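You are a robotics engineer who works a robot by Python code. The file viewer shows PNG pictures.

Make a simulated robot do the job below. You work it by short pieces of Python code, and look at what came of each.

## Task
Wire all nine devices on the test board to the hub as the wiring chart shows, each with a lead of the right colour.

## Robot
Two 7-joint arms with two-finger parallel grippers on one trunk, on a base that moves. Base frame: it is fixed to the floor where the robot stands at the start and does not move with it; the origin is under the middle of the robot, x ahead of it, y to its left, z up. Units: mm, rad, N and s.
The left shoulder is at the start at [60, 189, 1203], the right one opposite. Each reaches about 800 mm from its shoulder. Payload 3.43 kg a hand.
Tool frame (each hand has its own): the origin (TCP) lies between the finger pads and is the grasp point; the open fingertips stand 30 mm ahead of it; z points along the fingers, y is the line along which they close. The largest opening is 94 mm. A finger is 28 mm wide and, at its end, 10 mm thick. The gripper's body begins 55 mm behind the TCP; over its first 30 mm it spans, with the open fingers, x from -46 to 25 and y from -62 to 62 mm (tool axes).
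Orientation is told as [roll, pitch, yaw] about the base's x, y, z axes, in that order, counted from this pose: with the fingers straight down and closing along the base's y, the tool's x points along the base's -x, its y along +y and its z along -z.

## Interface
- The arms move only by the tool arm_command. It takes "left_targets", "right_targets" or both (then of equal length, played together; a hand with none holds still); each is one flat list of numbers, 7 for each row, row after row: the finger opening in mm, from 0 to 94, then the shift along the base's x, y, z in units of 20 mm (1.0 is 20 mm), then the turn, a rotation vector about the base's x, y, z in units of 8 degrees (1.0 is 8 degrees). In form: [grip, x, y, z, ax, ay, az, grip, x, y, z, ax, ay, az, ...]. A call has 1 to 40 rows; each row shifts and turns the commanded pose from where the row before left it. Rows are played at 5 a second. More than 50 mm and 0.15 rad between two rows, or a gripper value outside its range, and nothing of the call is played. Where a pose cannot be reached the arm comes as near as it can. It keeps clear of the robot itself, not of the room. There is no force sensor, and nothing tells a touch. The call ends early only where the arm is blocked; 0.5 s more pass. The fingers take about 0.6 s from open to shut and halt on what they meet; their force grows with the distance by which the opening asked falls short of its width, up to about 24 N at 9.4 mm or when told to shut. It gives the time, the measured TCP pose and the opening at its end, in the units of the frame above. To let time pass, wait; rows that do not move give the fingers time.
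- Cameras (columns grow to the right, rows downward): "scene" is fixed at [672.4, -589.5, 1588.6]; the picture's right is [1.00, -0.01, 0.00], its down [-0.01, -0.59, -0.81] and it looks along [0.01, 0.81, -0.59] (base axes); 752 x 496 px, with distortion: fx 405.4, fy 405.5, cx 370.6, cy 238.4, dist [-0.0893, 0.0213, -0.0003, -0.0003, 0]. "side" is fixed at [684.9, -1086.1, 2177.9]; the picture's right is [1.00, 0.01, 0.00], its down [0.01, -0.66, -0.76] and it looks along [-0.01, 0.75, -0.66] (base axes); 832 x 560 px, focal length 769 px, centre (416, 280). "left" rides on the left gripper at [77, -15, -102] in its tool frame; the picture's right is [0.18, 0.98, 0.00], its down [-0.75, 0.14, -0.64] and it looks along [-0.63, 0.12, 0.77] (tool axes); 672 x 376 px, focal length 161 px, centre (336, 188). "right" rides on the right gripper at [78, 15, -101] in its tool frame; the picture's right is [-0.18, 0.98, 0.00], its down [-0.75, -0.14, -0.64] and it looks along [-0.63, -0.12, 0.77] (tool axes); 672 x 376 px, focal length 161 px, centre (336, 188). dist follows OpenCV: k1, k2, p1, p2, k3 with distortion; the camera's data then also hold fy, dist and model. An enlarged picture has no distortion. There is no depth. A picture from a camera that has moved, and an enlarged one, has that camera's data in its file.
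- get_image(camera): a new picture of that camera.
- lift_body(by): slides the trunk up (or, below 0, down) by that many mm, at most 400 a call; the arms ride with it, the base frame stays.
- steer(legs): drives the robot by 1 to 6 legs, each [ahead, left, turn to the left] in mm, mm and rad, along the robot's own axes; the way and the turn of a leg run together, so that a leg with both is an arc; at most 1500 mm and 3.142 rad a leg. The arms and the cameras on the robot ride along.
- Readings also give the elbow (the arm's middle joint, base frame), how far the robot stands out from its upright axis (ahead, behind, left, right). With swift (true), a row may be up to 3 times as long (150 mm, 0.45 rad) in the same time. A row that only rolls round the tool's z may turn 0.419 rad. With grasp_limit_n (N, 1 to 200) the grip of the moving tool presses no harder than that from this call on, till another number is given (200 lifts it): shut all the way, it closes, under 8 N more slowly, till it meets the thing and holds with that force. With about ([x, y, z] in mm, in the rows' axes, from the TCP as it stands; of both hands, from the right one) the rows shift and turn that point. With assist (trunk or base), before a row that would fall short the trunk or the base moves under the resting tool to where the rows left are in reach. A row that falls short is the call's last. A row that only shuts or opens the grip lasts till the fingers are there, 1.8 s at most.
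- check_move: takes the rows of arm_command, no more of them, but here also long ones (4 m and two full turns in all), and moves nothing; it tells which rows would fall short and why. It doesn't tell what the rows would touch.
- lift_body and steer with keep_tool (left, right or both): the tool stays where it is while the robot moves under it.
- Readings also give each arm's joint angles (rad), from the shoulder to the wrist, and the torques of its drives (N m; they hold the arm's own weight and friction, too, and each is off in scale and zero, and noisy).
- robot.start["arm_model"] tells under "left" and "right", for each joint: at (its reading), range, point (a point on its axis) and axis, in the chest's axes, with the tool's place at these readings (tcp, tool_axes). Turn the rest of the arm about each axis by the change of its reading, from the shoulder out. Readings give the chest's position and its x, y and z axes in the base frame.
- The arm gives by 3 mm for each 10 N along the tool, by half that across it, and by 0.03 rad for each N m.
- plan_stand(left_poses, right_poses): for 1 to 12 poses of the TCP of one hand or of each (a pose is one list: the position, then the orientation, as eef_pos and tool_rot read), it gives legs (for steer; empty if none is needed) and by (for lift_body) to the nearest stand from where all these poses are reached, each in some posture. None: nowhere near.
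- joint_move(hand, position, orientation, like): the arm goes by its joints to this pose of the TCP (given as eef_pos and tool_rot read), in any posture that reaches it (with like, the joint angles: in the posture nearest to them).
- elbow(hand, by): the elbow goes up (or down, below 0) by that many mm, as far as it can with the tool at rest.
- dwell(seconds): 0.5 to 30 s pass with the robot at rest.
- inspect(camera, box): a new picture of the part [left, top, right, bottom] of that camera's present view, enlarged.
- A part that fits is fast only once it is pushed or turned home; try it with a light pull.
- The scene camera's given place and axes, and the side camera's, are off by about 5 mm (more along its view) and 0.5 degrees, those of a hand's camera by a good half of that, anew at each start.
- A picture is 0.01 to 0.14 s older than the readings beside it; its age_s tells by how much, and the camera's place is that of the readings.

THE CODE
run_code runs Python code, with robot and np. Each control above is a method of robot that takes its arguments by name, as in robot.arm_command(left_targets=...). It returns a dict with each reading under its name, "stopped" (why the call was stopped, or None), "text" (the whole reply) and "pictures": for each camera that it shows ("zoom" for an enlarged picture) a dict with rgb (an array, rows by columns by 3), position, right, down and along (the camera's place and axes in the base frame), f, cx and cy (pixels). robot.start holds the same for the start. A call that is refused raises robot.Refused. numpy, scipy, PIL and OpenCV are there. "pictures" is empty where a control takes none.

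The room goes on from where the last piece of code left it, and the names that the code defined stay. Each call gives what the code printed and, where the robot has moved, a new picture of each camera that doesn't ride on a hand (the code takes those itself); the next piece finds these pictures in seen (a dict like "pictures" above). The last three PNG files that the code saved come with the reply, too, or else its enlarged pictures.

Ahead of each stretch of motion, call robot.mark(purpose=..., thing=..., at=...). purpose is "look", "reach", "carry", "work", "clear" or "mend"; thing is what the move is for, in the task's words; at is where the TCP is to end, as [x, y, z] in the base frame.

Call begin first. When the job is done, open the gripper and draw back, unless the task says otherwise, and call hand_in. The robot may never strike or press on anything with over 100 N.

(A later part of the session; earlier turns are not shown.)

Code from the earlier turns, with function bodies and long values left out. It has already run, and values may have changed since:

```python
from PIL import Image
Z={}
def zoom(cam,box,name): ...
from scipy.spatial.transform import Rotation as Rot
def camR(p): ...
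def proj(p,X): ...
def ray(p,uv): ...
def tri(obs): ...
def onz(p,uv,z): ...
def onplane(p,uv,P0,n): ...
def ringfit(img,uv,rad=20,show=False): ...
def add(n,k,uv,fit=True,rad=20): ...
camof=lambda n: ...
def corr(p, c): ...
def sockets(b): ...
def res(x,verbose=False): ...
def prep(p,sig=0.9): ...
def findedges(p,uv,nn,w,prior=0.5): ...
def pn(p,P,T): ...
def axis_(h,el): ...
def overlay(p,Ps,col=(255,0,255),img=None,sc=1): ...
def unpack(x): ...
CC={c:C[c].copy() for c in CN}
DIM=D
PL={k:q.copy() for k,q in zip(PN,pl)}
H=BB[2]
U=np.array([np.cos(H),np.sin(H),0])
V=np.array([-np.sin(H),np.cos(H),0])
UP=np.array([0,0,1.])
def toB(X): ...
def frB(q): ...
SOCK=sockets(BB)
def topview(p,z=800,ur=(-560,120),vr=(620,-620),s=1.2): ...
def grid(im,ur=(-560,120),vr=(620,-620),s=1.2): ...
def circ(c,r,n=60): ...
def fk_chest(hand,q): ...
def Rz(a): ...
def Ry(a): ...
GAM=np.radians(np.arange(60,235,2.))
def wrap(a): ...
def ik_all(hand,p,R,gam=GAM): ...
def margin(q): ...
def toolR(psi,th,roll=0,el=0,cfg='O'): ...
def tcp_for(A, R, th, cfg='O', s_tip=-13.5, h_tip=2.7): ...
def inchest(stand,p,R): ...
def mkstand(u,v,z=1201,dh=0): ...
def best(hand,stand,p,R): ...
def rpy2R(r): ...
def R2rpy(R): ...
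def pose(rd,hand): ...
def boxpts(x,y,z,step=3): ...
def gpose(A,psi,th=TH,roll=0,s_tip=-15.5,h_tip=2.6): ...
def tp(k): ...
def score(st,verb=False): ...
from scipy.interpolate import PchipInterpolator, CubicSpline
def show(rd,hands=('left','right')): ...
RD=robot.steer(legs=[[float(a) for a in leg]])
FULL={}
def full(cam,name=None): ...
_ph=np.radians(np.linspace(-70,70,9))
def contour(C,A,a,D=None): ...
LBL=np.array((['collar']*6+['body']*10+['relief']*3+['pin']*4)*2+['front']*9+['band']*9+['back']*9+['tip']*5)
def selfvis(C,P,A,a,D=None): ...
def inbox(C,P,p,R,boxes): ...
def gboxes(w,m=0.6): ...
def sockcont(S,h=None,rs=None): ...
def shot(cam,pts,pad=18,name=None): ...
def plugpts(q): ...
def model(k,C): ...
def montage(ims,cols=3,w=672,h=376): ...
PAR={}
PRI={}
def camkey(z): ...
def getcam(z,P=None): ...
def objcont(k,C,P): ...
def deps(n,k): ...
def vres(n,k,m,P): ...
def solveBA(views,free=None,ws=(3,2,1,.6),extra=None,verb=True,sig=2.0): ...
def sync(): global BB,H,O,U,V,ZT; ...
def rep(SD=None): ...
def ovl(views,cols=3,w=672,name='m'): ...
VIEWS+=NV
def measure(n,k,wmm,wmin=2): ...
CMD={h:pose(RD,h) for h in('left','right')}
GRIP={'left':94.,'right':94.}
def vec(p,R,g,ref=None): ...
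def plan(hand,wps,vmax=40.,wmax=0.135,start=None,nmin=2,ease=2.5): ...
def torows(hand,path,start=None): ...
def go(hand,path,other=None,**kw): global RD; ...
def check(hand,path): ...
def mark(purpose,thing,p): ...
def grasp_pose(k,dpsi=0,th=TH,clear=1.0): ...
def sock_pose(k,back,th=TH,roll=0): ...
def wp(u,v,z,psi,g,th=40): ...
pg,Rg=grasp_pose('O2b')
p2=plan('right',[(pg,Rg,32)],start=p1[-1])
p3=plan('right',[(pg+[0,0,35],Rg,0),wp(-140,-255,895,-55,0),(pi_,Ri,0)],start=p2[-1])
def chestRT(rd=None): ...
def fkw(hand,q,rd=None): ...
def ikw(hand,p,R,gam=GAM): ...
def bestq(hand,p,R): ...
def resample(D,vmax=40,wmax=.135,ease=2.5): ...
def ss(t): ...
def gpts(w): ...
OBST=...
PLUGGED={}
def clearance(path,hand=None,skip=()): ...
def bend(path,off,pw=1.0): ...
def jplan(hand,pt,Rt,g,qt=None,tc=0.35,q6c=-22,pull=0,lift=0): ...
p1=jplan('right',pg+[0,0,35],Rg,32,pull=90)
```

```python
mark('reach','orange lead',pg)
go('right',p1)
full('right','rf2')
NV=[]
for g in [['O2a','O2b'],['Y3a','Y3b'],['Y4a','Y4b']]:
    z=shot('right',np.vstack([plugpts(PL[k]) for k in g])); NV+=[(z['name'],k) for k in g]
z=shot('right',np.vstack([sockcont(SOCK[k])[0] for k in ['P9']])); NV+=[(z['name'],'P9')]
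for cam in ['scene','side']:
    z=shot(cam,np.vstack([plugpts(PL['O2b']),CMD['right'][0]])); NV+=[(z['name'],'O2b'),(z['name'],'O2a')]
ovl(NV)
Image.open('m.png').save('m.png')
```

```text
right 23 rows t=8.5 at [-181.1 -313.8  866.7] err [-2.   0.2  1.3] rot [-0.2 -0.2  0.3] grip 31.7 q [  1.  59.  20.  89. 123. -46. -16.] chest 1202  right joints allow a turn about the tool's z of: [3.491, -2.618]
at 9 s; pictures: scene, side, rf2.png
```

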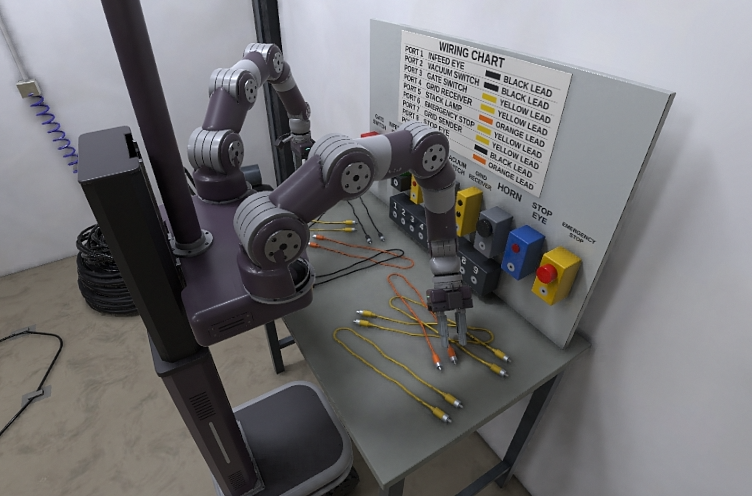

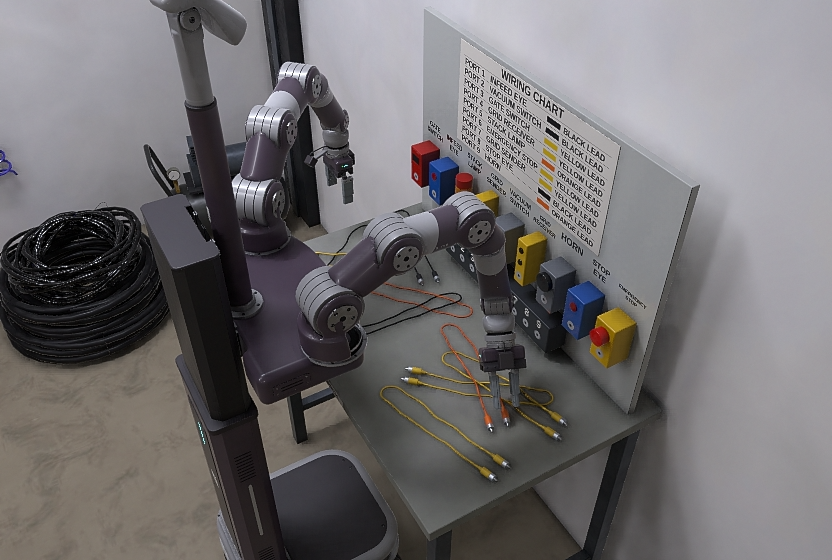

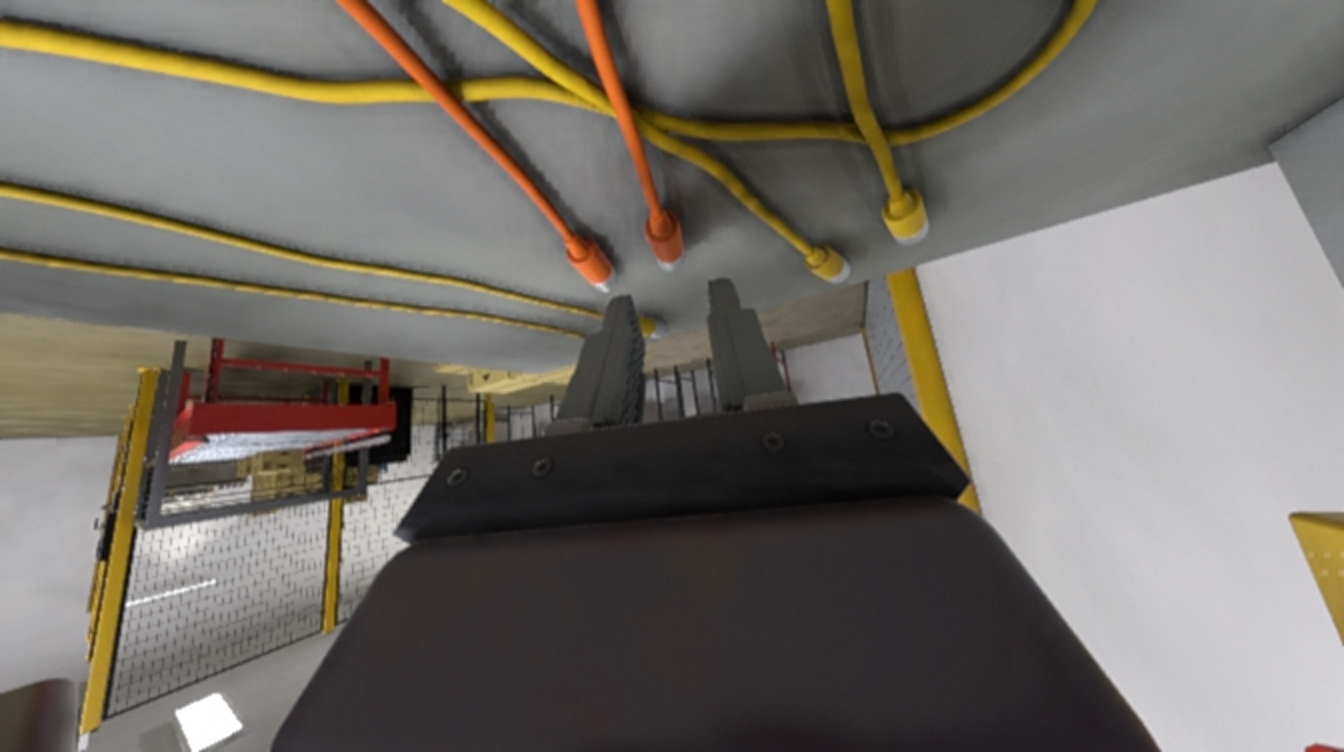

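View /workdir/runs/start0/m.png

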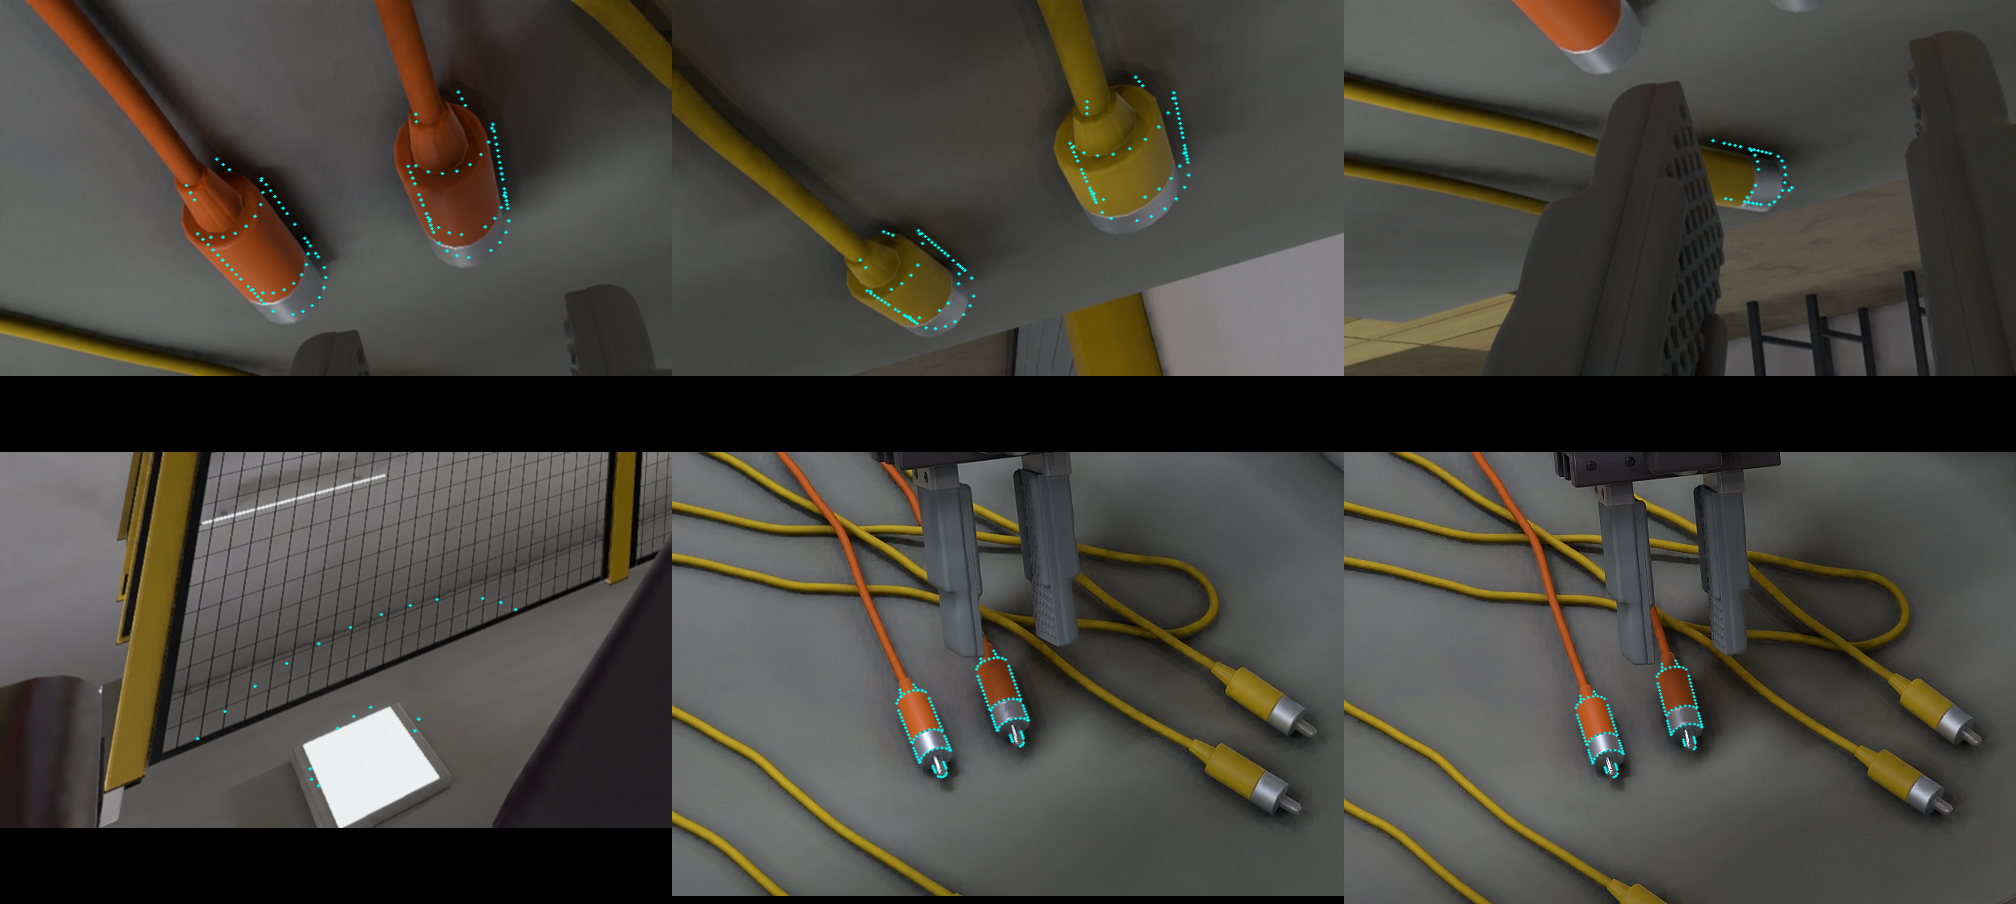

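```python
NV=[v for v in NV if v[1] not in('P9','Y4a')]
ck=camkey(Z[NV[0][0]])
solveBA(NV[:5],free=[ck],ws=(3,3,2),verb=2) if 0 else None
PAR[ck]=np.zeros(6); PRI[ck]=(np.zeros(6),np.array([3,3,3,.005,.005,.005]))
solveBA(NV[:5],free=[ck],ws=(3,3,2,1),verb=2); print(PAR[ck])
PRI[ck]=(np.zeros(6),np.array([.25,.25,.25,.0012,.0012,.0012]))
VIEWS+=NV; SD=solveBA(VIEWS,ws=(1,1,1,.6,.6)); rep(SD)
for k in PAR:
    if k.startswith('n_'): print(k,PAR[k][:3],PAR[k][3:]*1000)
print(toB(PL['O2b'][:3]),np.degrees([wrap(PL['O2b'][3]-H),PL['O2b'][4]]))
def fingerbox(w,z0=5,step=2): return np.vstack([boxpts((-14,14),sorted((s*w/2,s*(w/2+10))),(z0,30),step) for s in(1,-1)])
def fingerovl(hand,names,w=1008):
    ims=[]
    for n in names:
        z=Z[n]; p,R=pose(z['rd'],hand); ims.append(overlay(getcam(z),fingerbox(z['rd'][hand+'_grip_width'])@R.T+p,col=(0,255,255),sc=1.5))
    return ims
p,R=pose(RD,'right'); z=shot('right',fingerbox(32)@R.T+p)
Image.fromarray(montage(fingerovl('right',[z['name'],NV[-1][0],NV[-3][0]]),2,1008)).save('m2.png')
print(R.T@(z['position']-p))
```

```text
fit: r117/O2a:63,0.6 r117/O2b:62,1.1 r118/Y3a:65,0.9 r118/Y3b:65,0.9 r119/Y4b:39,0.3
[ 1.042 -1.753 -1.579 -0.001  0.    -0.002]
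fit: 
scene [-4.794  2.038  1.241] [ 0.083 -0.205 -0.457] [1.091 1.516 0.838]
side [-2.93  -0.141  1.922] [-0.27  -0.069 -0.054] [1.859 1.661 1.481]
left [-0.138 -0.354 -3.904] [-0.158 -0.182  0.068] [0.642 1.188 1.083]
right [0.156 3.825 3.931] [-0.113 -0.114 -0.083] [0.475 1.261 0.899]
board [857.597 392.735   0.538 854.02  972.996  47.979  97.946   0.016  -0.109  11.186   3.049] zt 806.1863383118286 dim [ 7.389  7.421 10.057 21.647  4.515  3.111  2.501  9.001]
sd [0.411 0.698 0.001 1.515 1.487] [1.499]
n_left_0 [-0.062 -0.089 -0.045] [ 0.443 -0.214 -0.242]
n_right_0 [0.055 0.134 0.034] [-1.47   0.335  0.486]
n_right_2.9 [-0.021  0.008 -0.059] [ 1.042 -0.53  -0.078]
n_left_2.9 [0.061 0.085 0.03 ] [-0.601  0.031  0.31 ]
n_right_8.5 [-0.033 -0.104  0.041] [ 0.315  0.081 -0.491]
[-191.96  -345.899  806.163] [-111.877   -5.707]
[  78.157   13.727 -101.012]
at 9 s; pictures: none, as the robot has not moved
```

View /workdir/runs/start0/m2.png

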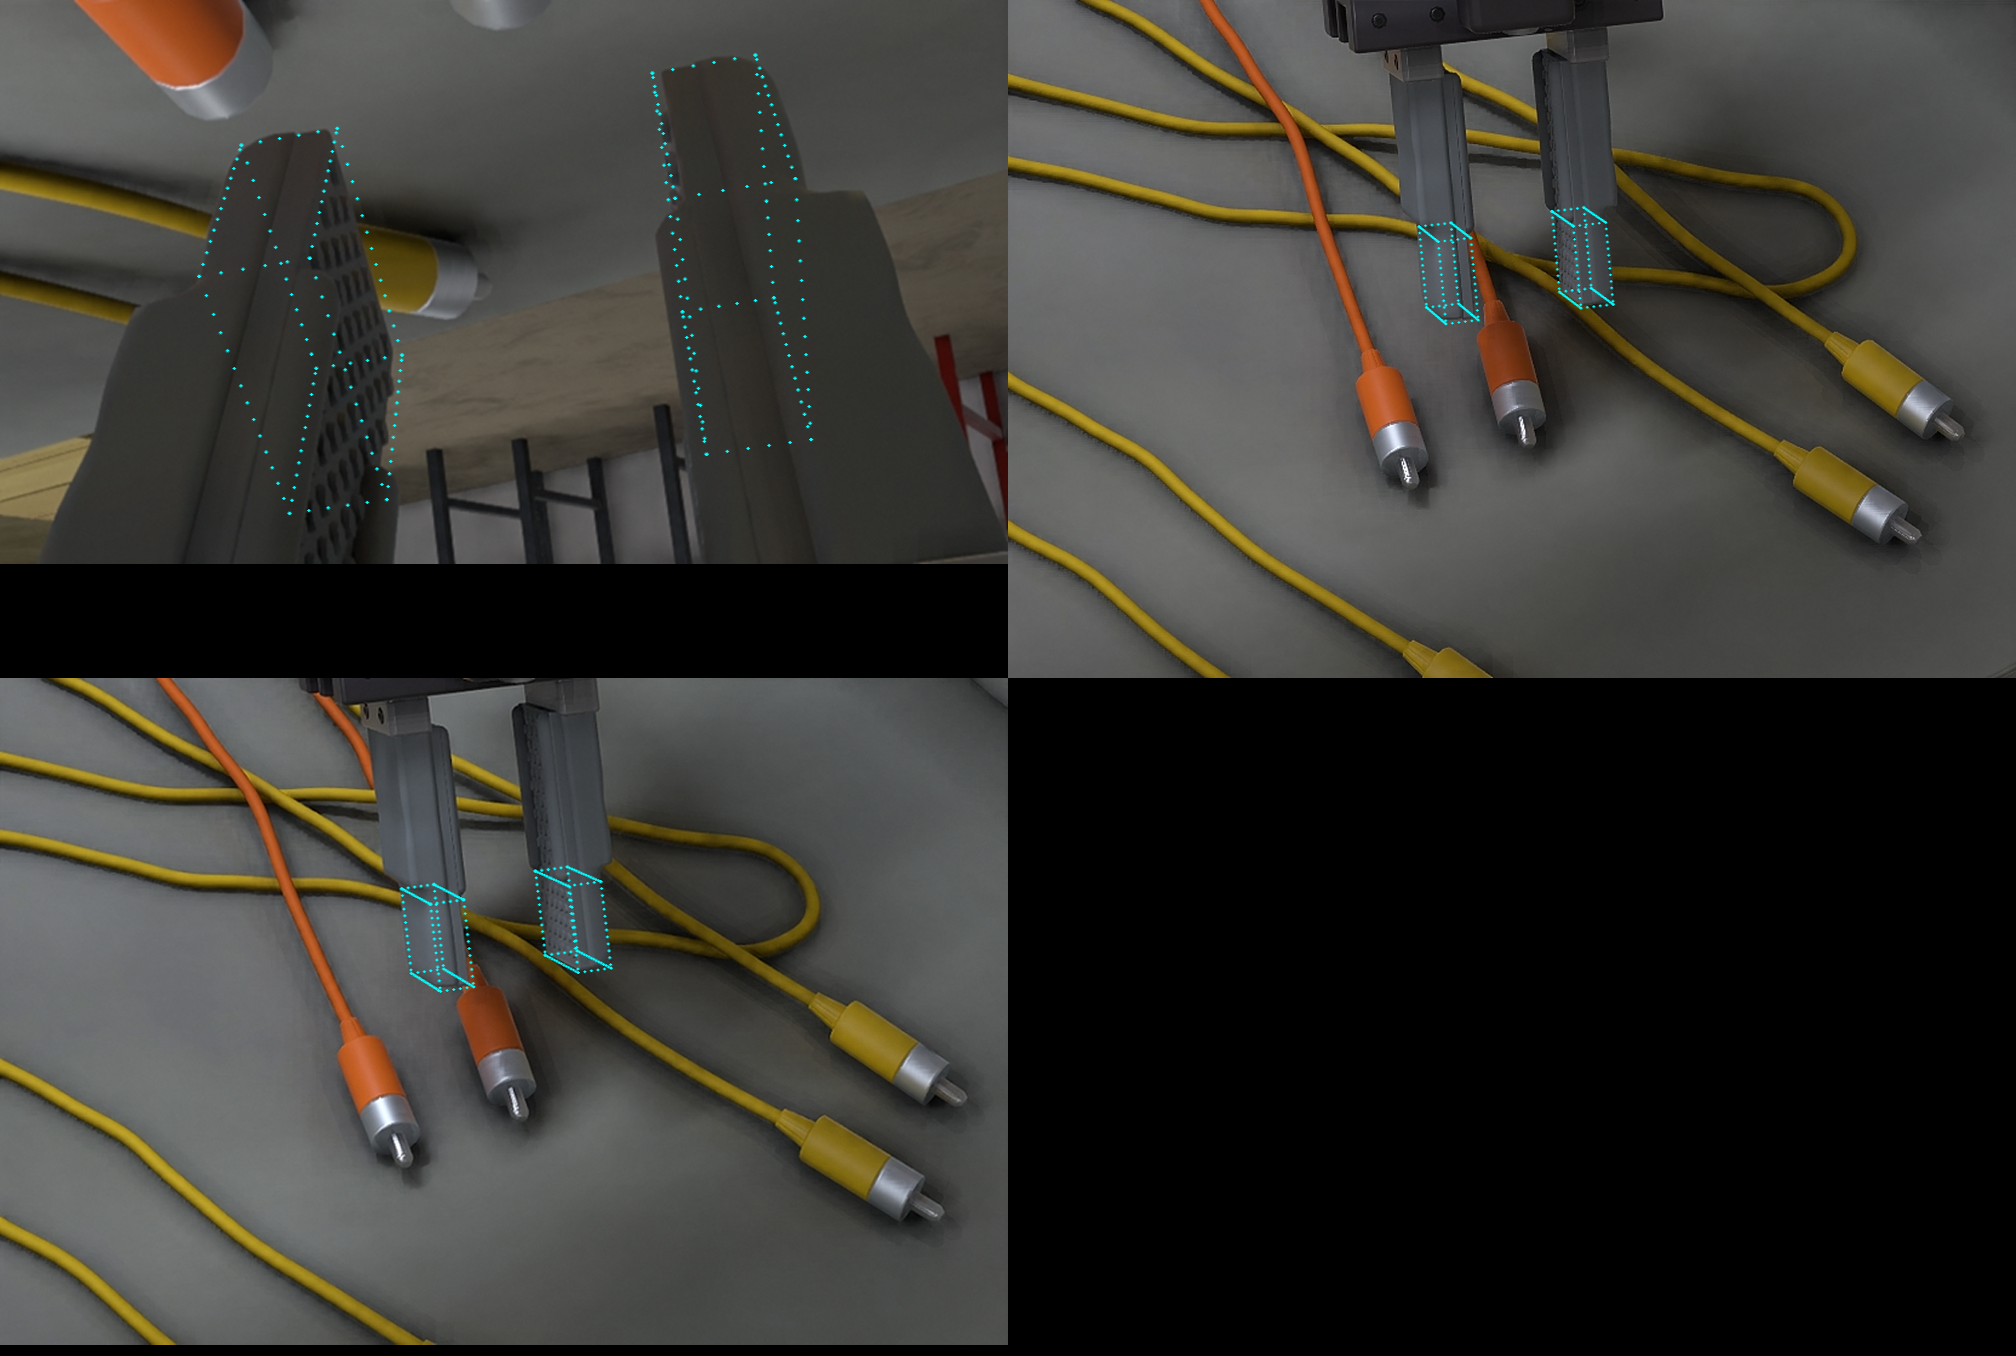

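```python
def cmdfor(hand,p,R):
    """command that brings the measured pose to p,R, given the present tracking offset"""
    pm,Rm=pose(RD,hand); pc,Rc=CMD[hand]
    return p+(pc-pm), Rc@Rm.T@R
pg,Rg=grasp_pose('O2b',clear=2.5); print(toB(pg))
pc,Rc=cmdfor('right',pg,Rg)
path=plan('right',[(pc,Rc,32)],vmax=14,ease=1.5); print(len(path))
mark('reach','orange lead',pg)
go('right',path+[(pc,Rc,0)])
def look(hand,pts,cams=('scene','side'),pad=30):
    zs=[shot(c,pts,pad) for c in (hand,)+tuple(cams)]; return zs
zs=look('right',np.vstack([plugpts(PL['O2b']),pg]))
Image.fromarray(montage([z['rgb'] for z in zs],2,1008)).save('m2.png')
print(RD['right_joint torques'])
```

```text
[-178.999 -313.621  833.267]
4
right 5 rows t=10.3 at [-180.1 -314.2  834.6] err [-3.1 -0.4  2.6] rot [-0.3 -0.1  0.2] grip 14.1 q [  1.  64.  20.  84. 122. -45. -15.] chest 1202  right joints allow a turn about the tool's z of: [3.491, -2.793]
[-0.68, -14.82, -6.68, -1.47, -0.03, -0.85, -0.15]
at 11 s; pictures: scene, side
```

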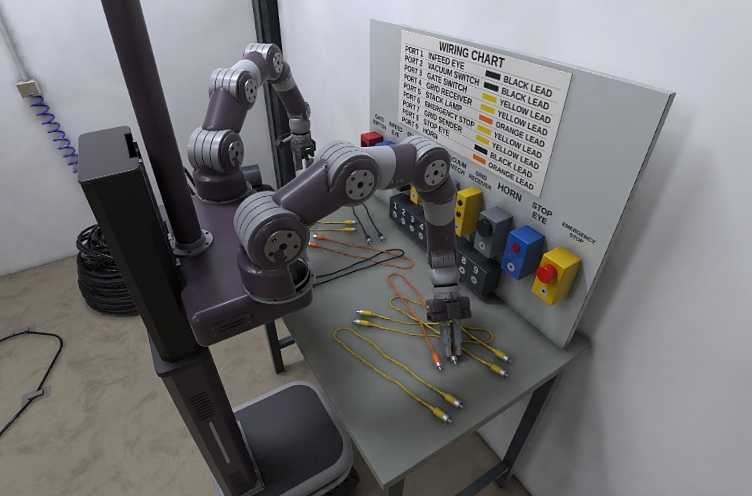

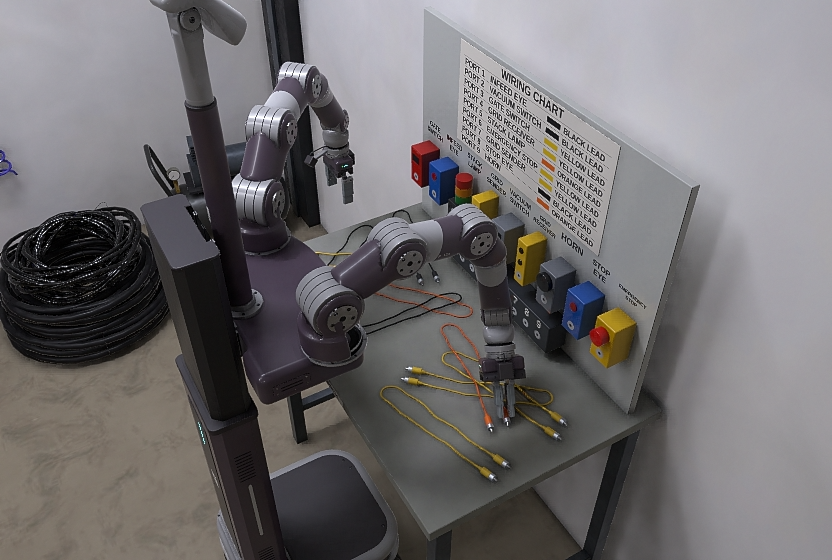

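View /workdir/runs/start0/m2.png

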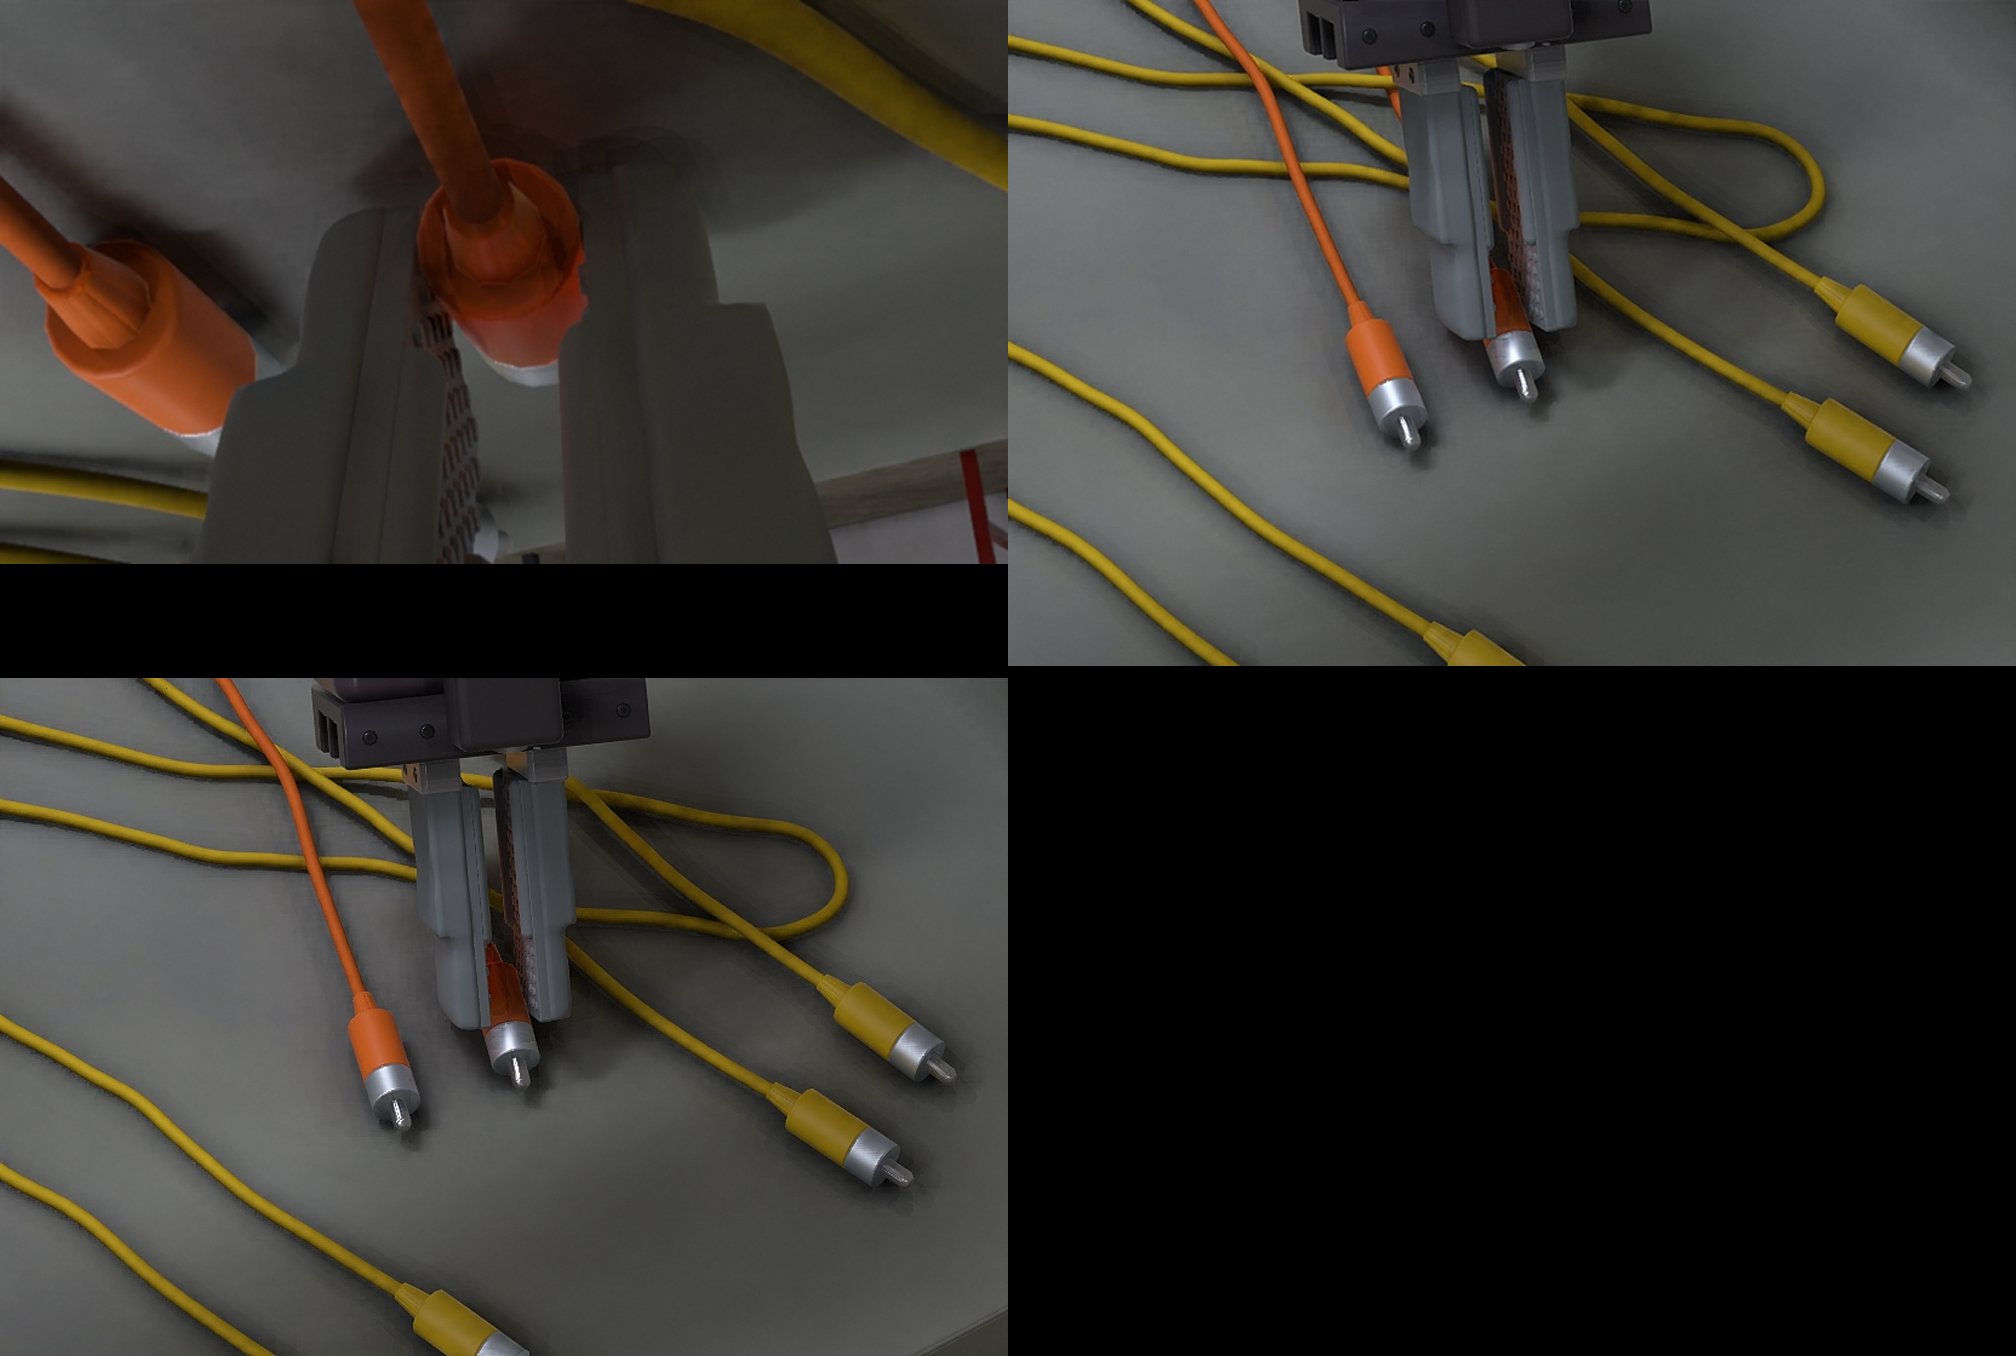

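```python
_contour0=contour
def contour(C,A,a,D=None):
    D=D or DIM; P,T,_=_contour0(C,A,a,D)
    w=C-A; w=w-(w@a)*a; e1=w/np.linalg.norm(w); e2=np.cross(a,e1); ph=_ph+np.pi
    ring=np.cos(ph)[:,None]*e1+np.sin(ph)[:,None]*e2; tan=-np.sin(ph)[:,None]*e1+np.cos(ph)[:,None]*e2
    return np.vstack([P,A+(D['rc']-.15)*ring,A-(D['Lc']+D['Lb'])*a+(D['rb']-.15)*ring]),np.vstack([T,tan,tan]),LBL
LBL=np.r_[LBL[:78],['frontfar']*9,['backfar']*9]
def selfvis(C,P,A,a,D=None):
    D=D or DIM; d=C-P; d/=np.linalg.norm(d,axis=1)[:,None]; t=np.arange(1.0,60,0.6); sb=-D['Lc']-D['Lb']
    Q=P[:,None,:]+t[None,:,None]*d[:,None,:]-A; s=Q@a; r=np.linalg.norm(Q-s[...,None]*a,axis=-1)
    return ~(((s<-0.1)&(s>sb+0.1)&(r<D['rb']-0.25))|((s<=sb)&(s>sb-9)&(r<D['r0']-0.4+(s-sb)*0.16))).any(1)
HELD={}; NH=[0]
def pose2q(A,a): return np.r_[A,np.arctan2(a[1],a[0]),np.arcsin(a[2])]
def fit_held(hand,sock=None,cams=('scene','side'),ws=(2.5,1.5,1,.6),sig=(1.5,1.0,.04),name='m',w=672,pad=24):
    p,R=pose(RD,hand); Al,al=HELD[hand]; NH[0]+=1; k='H%d'%NH[0]; PAR[k]=pose2q(R@Al+p,R@al); vs=[]
    pts=plugpts(PAR[k])
    if sock: pts=np.vstack([pts,sockcont(SOCK[sock])[0]])
    for c in (hand,)+tuple(cams):
        z=shot(c,pts,pad); z['occ']=[k]; vs.append((z['name'],k))
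        if sock: vs.append((z['name'],sock))
    upl=np.cross(al,[0,1,0])
    def pri(P):
        A=R.T@(P[k][:3]-p); a=R.T@axis_(*P[k][3:]); m=A-24.5*a; m0=Al-24.5*al
        return np.array([m[1]/0.6,a[1]/0.012,(m-m0)@al/sig[0],(m-m0)@upl/sig[1],a@upl/sig[2]])
    ck=camkey(Z[vs[0][0]])
    if sock:
        PAR[ck]=np.zeros(6); PRI[ck]=(np.zeros(6),np.array([.6,.6,.6,.002,.002,.002]))
    SD=solveBA(vs,free=[k]+([ck] if sock else []),ws=ws,extra=[(pri,[k])],verb=2)
    q=PAR[k]; A=R.T@(q[:3]-p); a=R.T@axis_(*q[3:]); th=np.arctan2(a[2],-a[0]); upl=np.cross(a,[0,1,0])*np.sign(np.cross(a,[0,1,0])[2])*-1
    tip=np.array([0,0,30.])-A
    print('held: theta %.1f s_tip %.1f h_tip %.1f y %.1f yaw %.1f'%(np.degrees(th),tip@a,tip@upl,A[1],np.degrees(a[1])),'sd',SD[k][:3].round(2),np.degrees(SD[k][3:]).round(1), 'camnoise',PAR[ck][:3].round(1),(PAR[ck][3:]*1e3).round(1))
    if sock:
        d=q[:3]-SOCK[sock]; print('collar from %s: u %.1f v %.2f z %.2f; yaw %.1f pitch %.1f'%(sock,d@U,d@V,d[2],np.degrees(wrap(q[3]-H)),np.degrees(q[4])))
    HELD[hand]=(A,a); HELD[hand+'_k']=k; HELD[hand+'_vs']=vs
    ovl(vs,w=w,name=name); return q
p,R=pose(RD,'right'); HELD['right']=(R.T@(PL['O2b'][:3]-p)*[1,0,1],R.T@axis_(*PL['O2b'][3:])); print(HELD['right'])
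q=fit_held('right')
```

```text
(array([-7.577,  0.   , 43.516]), array([-0.698,  0.001,  0.716]))
fit: r127/H1:42,0.7 s128/H1:49,0.2 d129/H1:49,0.2
held: theta 46.7 s_tip -14.8 h_tip 3.3 y 1.4 yaw 0.3 sd [0.12 0.17 0.17] [0.3 0.5] camnoise [0. 0. 0.] [0. 0. 0.]
at 11 s; pictures: none, as the robot has not moved
```

View /workdir/runs/start0/m.png

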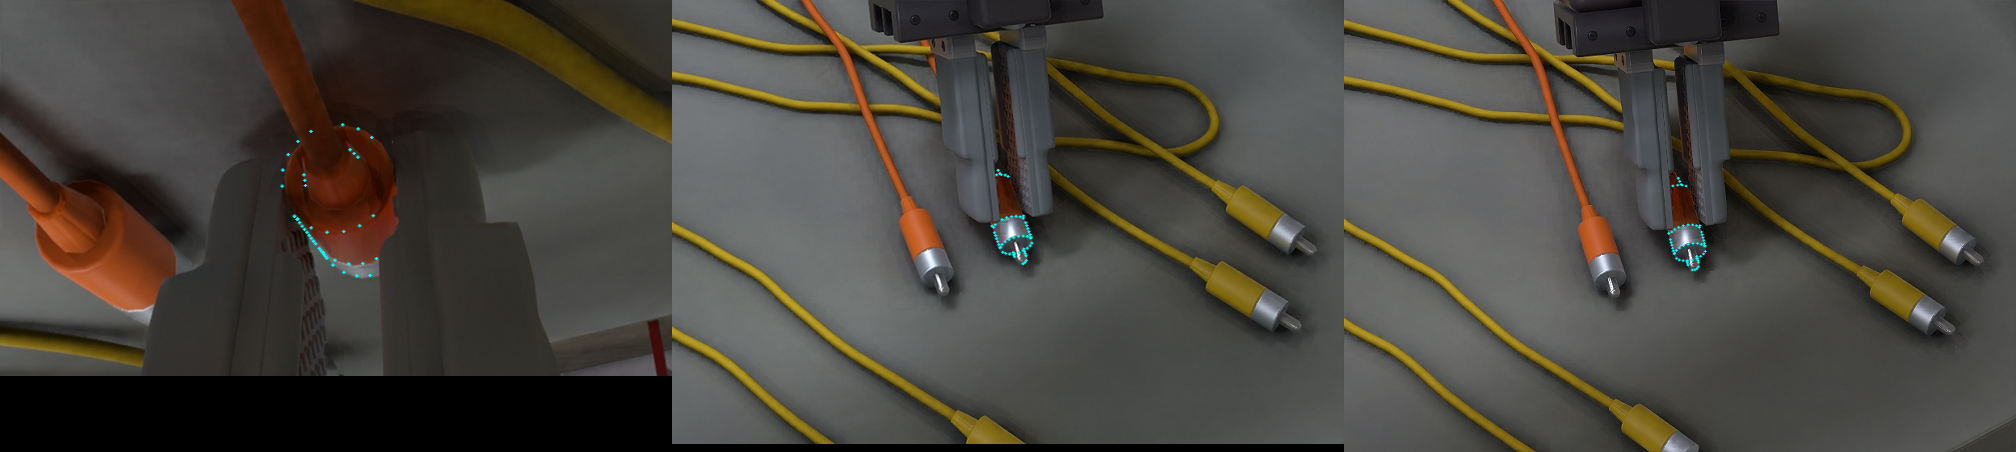

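```python
def held_pose(hand,A,roll=0,psi=None,el=0):
    Al,al=HELD[hand]; a=axis_(H if psi is None else psi,el)
    y=np.array([0,1.,0]); y=y-(y@al)*al; y/=np.linalg.norm(y); Y=Rot.from_rotvec(a*roll).apply(np.cross(UP,a)/np.linalg.norm(np.cross(UP,a)))
    R=np.c_[a,Y,np.cross(a,Y)]@np.c_[al,y,np.cross(al,y)].T
    return np.array(A)-R@Al,R
def rebase(hand): CMD[hand]=pose(RD,hand)
def hwp(hand,u,v,z,psi,el=0,roll=0): return (*held_pose(hand,frB([u,v,z]),np.radians(roll),H+np.radians(psi),np.radians(el)),0)
rebase('right'); p,R=CMD['right']
pi_,Ri=held_pose('right',SOCK['P9']-40*U)
path=plan('right',[(p+[0,0,28],R,0),hwp('right',-120,-255,858,-45),hwp('right',-70,-197,854,-8),(pi_,Ri,0)])
print(clearance(path)); print(check('right',path))
mark('carry','orange lead to hub port 9',held_pose('right',SOCK['P9'])[0])
go('right',path)
q=fit_held('right','P9')
```

```text
finger-table 13@0; finger-hub 45@17; body-table 49@0; body-horn 74@0; body-dev7 82@0; of 18
every row is in reach
right 18 rows t=14.6 at [ -75.4 -193.2  876.3] err [ 1.2 -0.1 -1.6] rot [-0.5  0.1 -0.1] grip 14.0 q [  1.  44.  43.  94.  -0. -48.  -0.] chest 1202  right joints allow a turn about the tool's z of: [2.967, -2.967]
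fit: r130/H2:46,0.4 r130/P9:13,0.2 s131/H2:3,1.0 s131/P9:60,0.1 d132/H2:7,0.7 d132/P9:60,0.3
held: theta 46.6 s_tip -14.7 h_tip 4.3 y 0.0 yaw -0.0 sd [0.68 0.36 0.34] [0.4 0.5] camnoise [0.5 0.3 0.1] [-0.5  1.2  0.1]
collar from P9: u -39.1 v -1.62 z -2.81; yaw -0.4 pitch -0.3
at 15 s; pictures: scene, side
```

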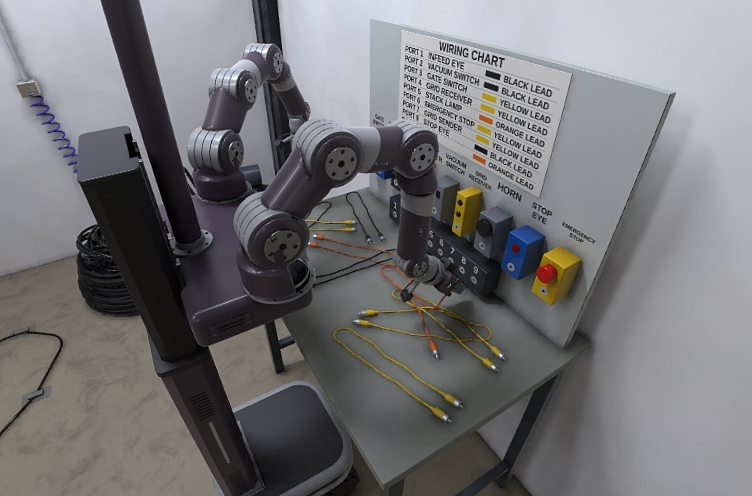

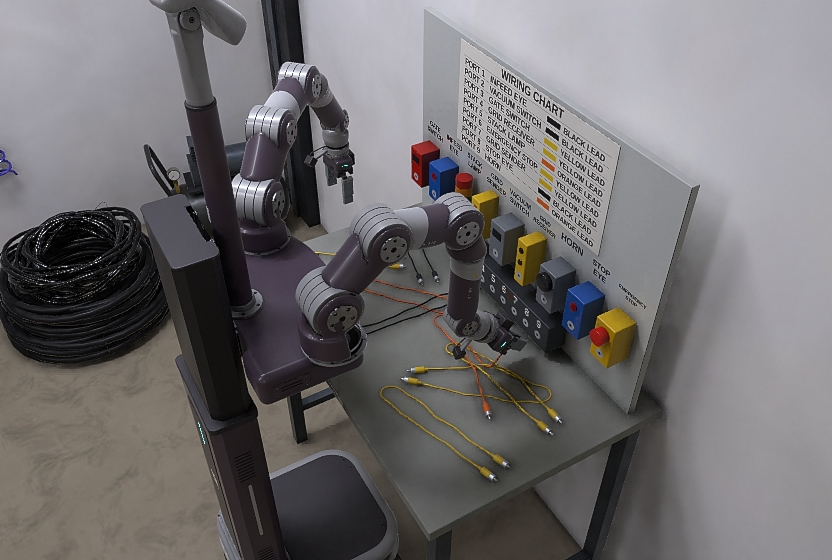

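View /workdir/runs/start0/m.png

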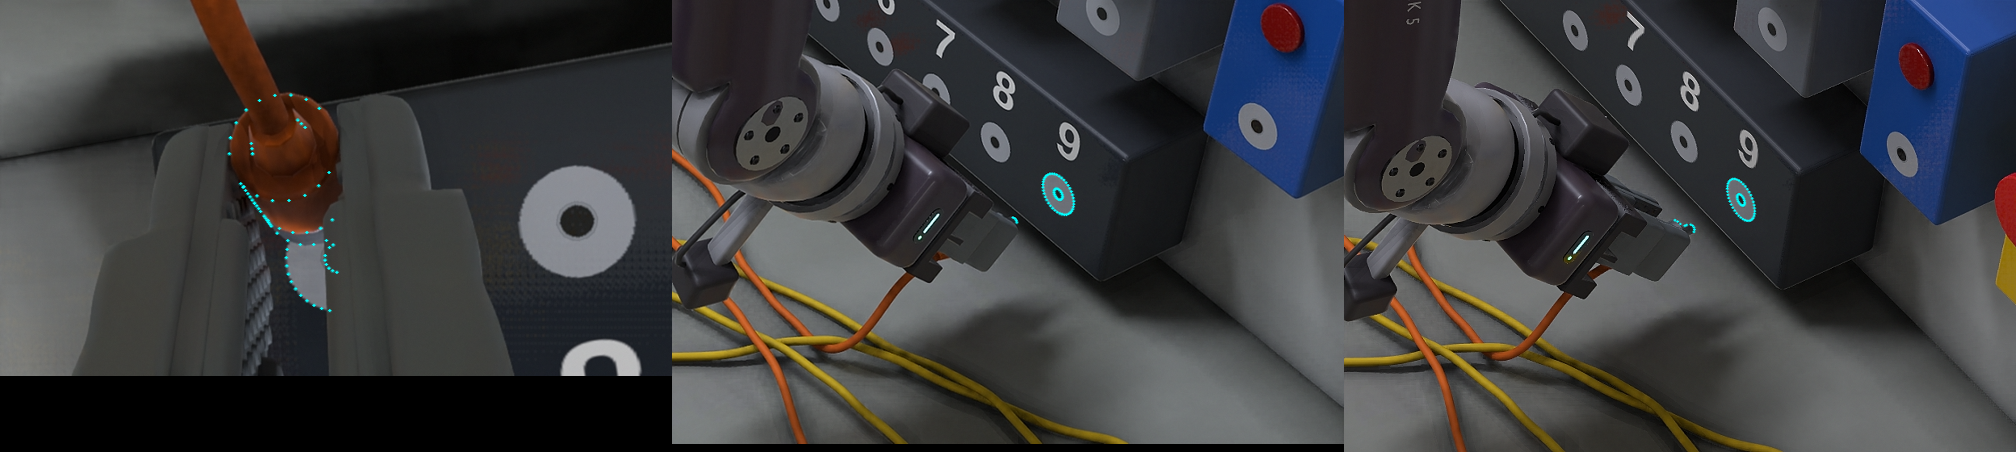

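```python
CT={}
def calib_ct():
    for h in('left','right'):
        S={}
        for z in Z.values():
            if z.get('cam')==h: S[z['t']]=z
        ts=[];Rs=[]
        for z in S.values():
            c=corr(z,CC[h]); p,R=pose(z['rd'],h); Rc=camR(c); ts.append(Rc@(p-c['position'])); Rs.append(Rc@R)
        CT[h]=(np.mean(ts,0),Rot.from_matrix(Rs).mean().as_matrix(),np.std(ts,0),len(ts))
calib_ct(); print(CT)
def toolcam(z,P=None):
    c=getcam(z,P); Rc=camR(c); t,R=CT[z['cam']][:2]; return c['position']+Rc.T@t,Rc.T@R
def visible_socks(hand,excl=()):
    if FULL.get(hand+'_t')!=RD['time_s']: full(hand); FULL[hand+'_t']=RD['time_s']
    c=corr(FULL[hand],CC[hand]); out=[]
    for k,S in SOCK.items():
        if k in PLUGGED or k in excl: continue
        P=sockcont(S)[0]
        if ((P-c['position'])@camR(c)[2]).min()<40: continue
        uv=proj(c,P); ok=(uv[:,0]>2)&(uv[:,0]<670)&(uv[:,1]>2)&(uv[:,1]<374)&~inbox(c['position'],P,*pose(RD,hand),gboxes(max(RD[hand+'_grip_width'],15)))
        if ok.mean()>0.6: out.append((np.linalg.norm(S-c['position']),k))
    return [k for d,k in sorted(out)]
def hinfo(A,a):
    th=np.arctan2(a[2],-a[0]); upl=np.array([-np.sin(th),0,-np.cos(th)]); tip=np.array([0,0,30.])-A
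    return 'theta %.1f s_tip %.1f h_tip %.1f y %.1f yaw %.1f'%(np.degrees(th),tip@a,tip@upl,A[1],np.degrees(a[1]))
def fit_held(hand,sock=None,cams=('scene','side'),ws=(2.5,1.5,1,.6),sig=(1.5,1.0,.04),name='m',w=672,pad=24,nsock=3,excl=(),keep=True,shots=None):
    Al,al=HELD[hand]; NH[0]+=1; k='H%d'%NH[0]; vs=[]
    p,R=pose(shots[0]['rd'] if shots else RD,hand); pts=plugpts(pose2q(R@Al+p,R@al))
    zs=shots or [shot(c,pts,pad) for c in (hand,)+tuple(cams)]; zh=zs[0]; ck=camkey(zh)
    PAR[ck]=np.zeros(6); PRI[ck]=(np.zeros(6),np.array([.5,.5,.5,.0015,.0015,.0015])); sv=[]
    if sock:
        for s in visible_socks(hand,excl)[:nsock]:
            z=shot(hand,sockcont(SOCK[s])[0]); z['occ']=[k]; sv.append((z['name'],s))
        if sock not in PLUGGED: sv.append((zh['name'],sock))
    p,R=toolcam(zh); PAR[k]=pose2q(R@Al+p,R@al)
    for z in zs: z['occ']=[k]; vs.append((z['name'],k))
    if sv:
        solveBA(sv,free=[ck],ws=(2,1,.6),verb=False); p,R=toolcam(zh); PAR[k]=pose2q(R@Al+p,R@al)
    upl=np.cross(al,[0,1,0])
    def pri(P):
        p,R=toolcam(zh,P); A=R.T@(P[k][:3]-p); a=R.T@axis_(*P[k][3:]); m=A-24.5*a; m0=Al-24.5*al
        return np.array([m[1]/0.5,a[1]/0.012,(m-m0)@al/sig[0],(m-m0)@upl/sig[1],a@upl/sig[2]])
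    SD=solveBA(vs+sv,free=[k,ck],ws=ws,extra=[(pri,[k,ck])],verb=2)
    p,R=toolcam(zh); q=PAR[k]; A=R.T@(q[:3]-p); a=R.T@axis_(*q[3:]); pm,Rm=pose(zh['rd'],hand)
    print('held:',hinfo(A,a),'| was',hinfo(Al,al),'| sd',SD[k][:3].round(2),np.degrees(SD[k][3:]).round(1),'cam',PAR[ck][:3].round(1),(PAR[ck][3:]*1e3).round(1),'tool-read',np.array([(p-pm)@U,(p-pm)@V,(p-pm)[2]]).round(1))
    if sock:
        d=q[:3]-SOCK[sock]; t=d+9*axis_(*q[3:]); print('collar from %s: u %.1f v %.2f z %.2f; yaw %.1f pitch %.1f'%(sock,d@U,d@V,d[2],np.degrees(wrap(q[3]-H)),np.degrees(q[4])))
    if keep: HELD[hand]=(A,a)
    HELD[hand+'_k']=k; HELD[hand+'_vs']=vs; HELD[hand+'_sv']=sv; HELD[hand+'_tool']=(p,R)
    ovl(vs+sv,w=w,name=name); return q
fit_held('right',shots=[Z['r127'],Z['s128'],Z['d129']],name='m2')
q=fit_held('right','P9',sig=(.5,.5,.012))
Image.open('m.png').save('m.png')
```

```text
{'left': (array([-70.538, -72.995,  73.408]), array([[ 0.438,  0.899,  0.003],
       [-0.687,  0.337, -0.644],
       [-0.58 ,  0.28 ,  0.765]]), array([71.398, 69.462, 58.378]), 2), 'right': (array([-25.184, -77.783,  65.826]), array([[-0.08 ,  0.997,  0.001],
       [-0.763, -0.06 , -0.644],
       [-0.642, -0.052,  0.765]]), array([ 51.46 , 139.897, 117.091]), 5)}
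fit: r127/H3:0,-1.0 s128/H3:7,0.3 d129/H3:0,-1.0
held: theta 46.6 s_tip -14.3 h_tip 4.4 y -0.2 yaw -0.1 | was theta 46.6 s_tip -14.7 h_tip 4.3 y 0.0 yaw -0.0 | sd [0.42 1.   1.18] [0.7 2. ] cam [-0.2  0.  -0. ] [ 0.  -0.2 -0.2] tool-read [ 19.6  69.2 -60.7]
fit: r133/H4:0,-1.0 s134/H4:26,0.7 d135/H4:18,1.3 r136/P8:60,0.5 r137/P7:60,0.5 r138/P6:60,0.5 r133/P9:17,0.5
held: theta 46.7 s_tip -14.4 h_tip 4.2 y 0.1 yaw -0.0 | was theta 46.6 s_tip -14.3 h_tip 4.4 y -0.2 yaw -0.1 | sd [0.32 0.46 0.5 ] [0.6 0.6] cam [0.7 0.2 1.2] [-0.8 -0.1 -0.1] tool-read [-64.9  -8.9 -69.1]
collar from P9: u -104.3 v -11.09 z -71.90; yaw -4.5 pitch -0.5
at 15 s; pictures: none, as the robot has not moved
```

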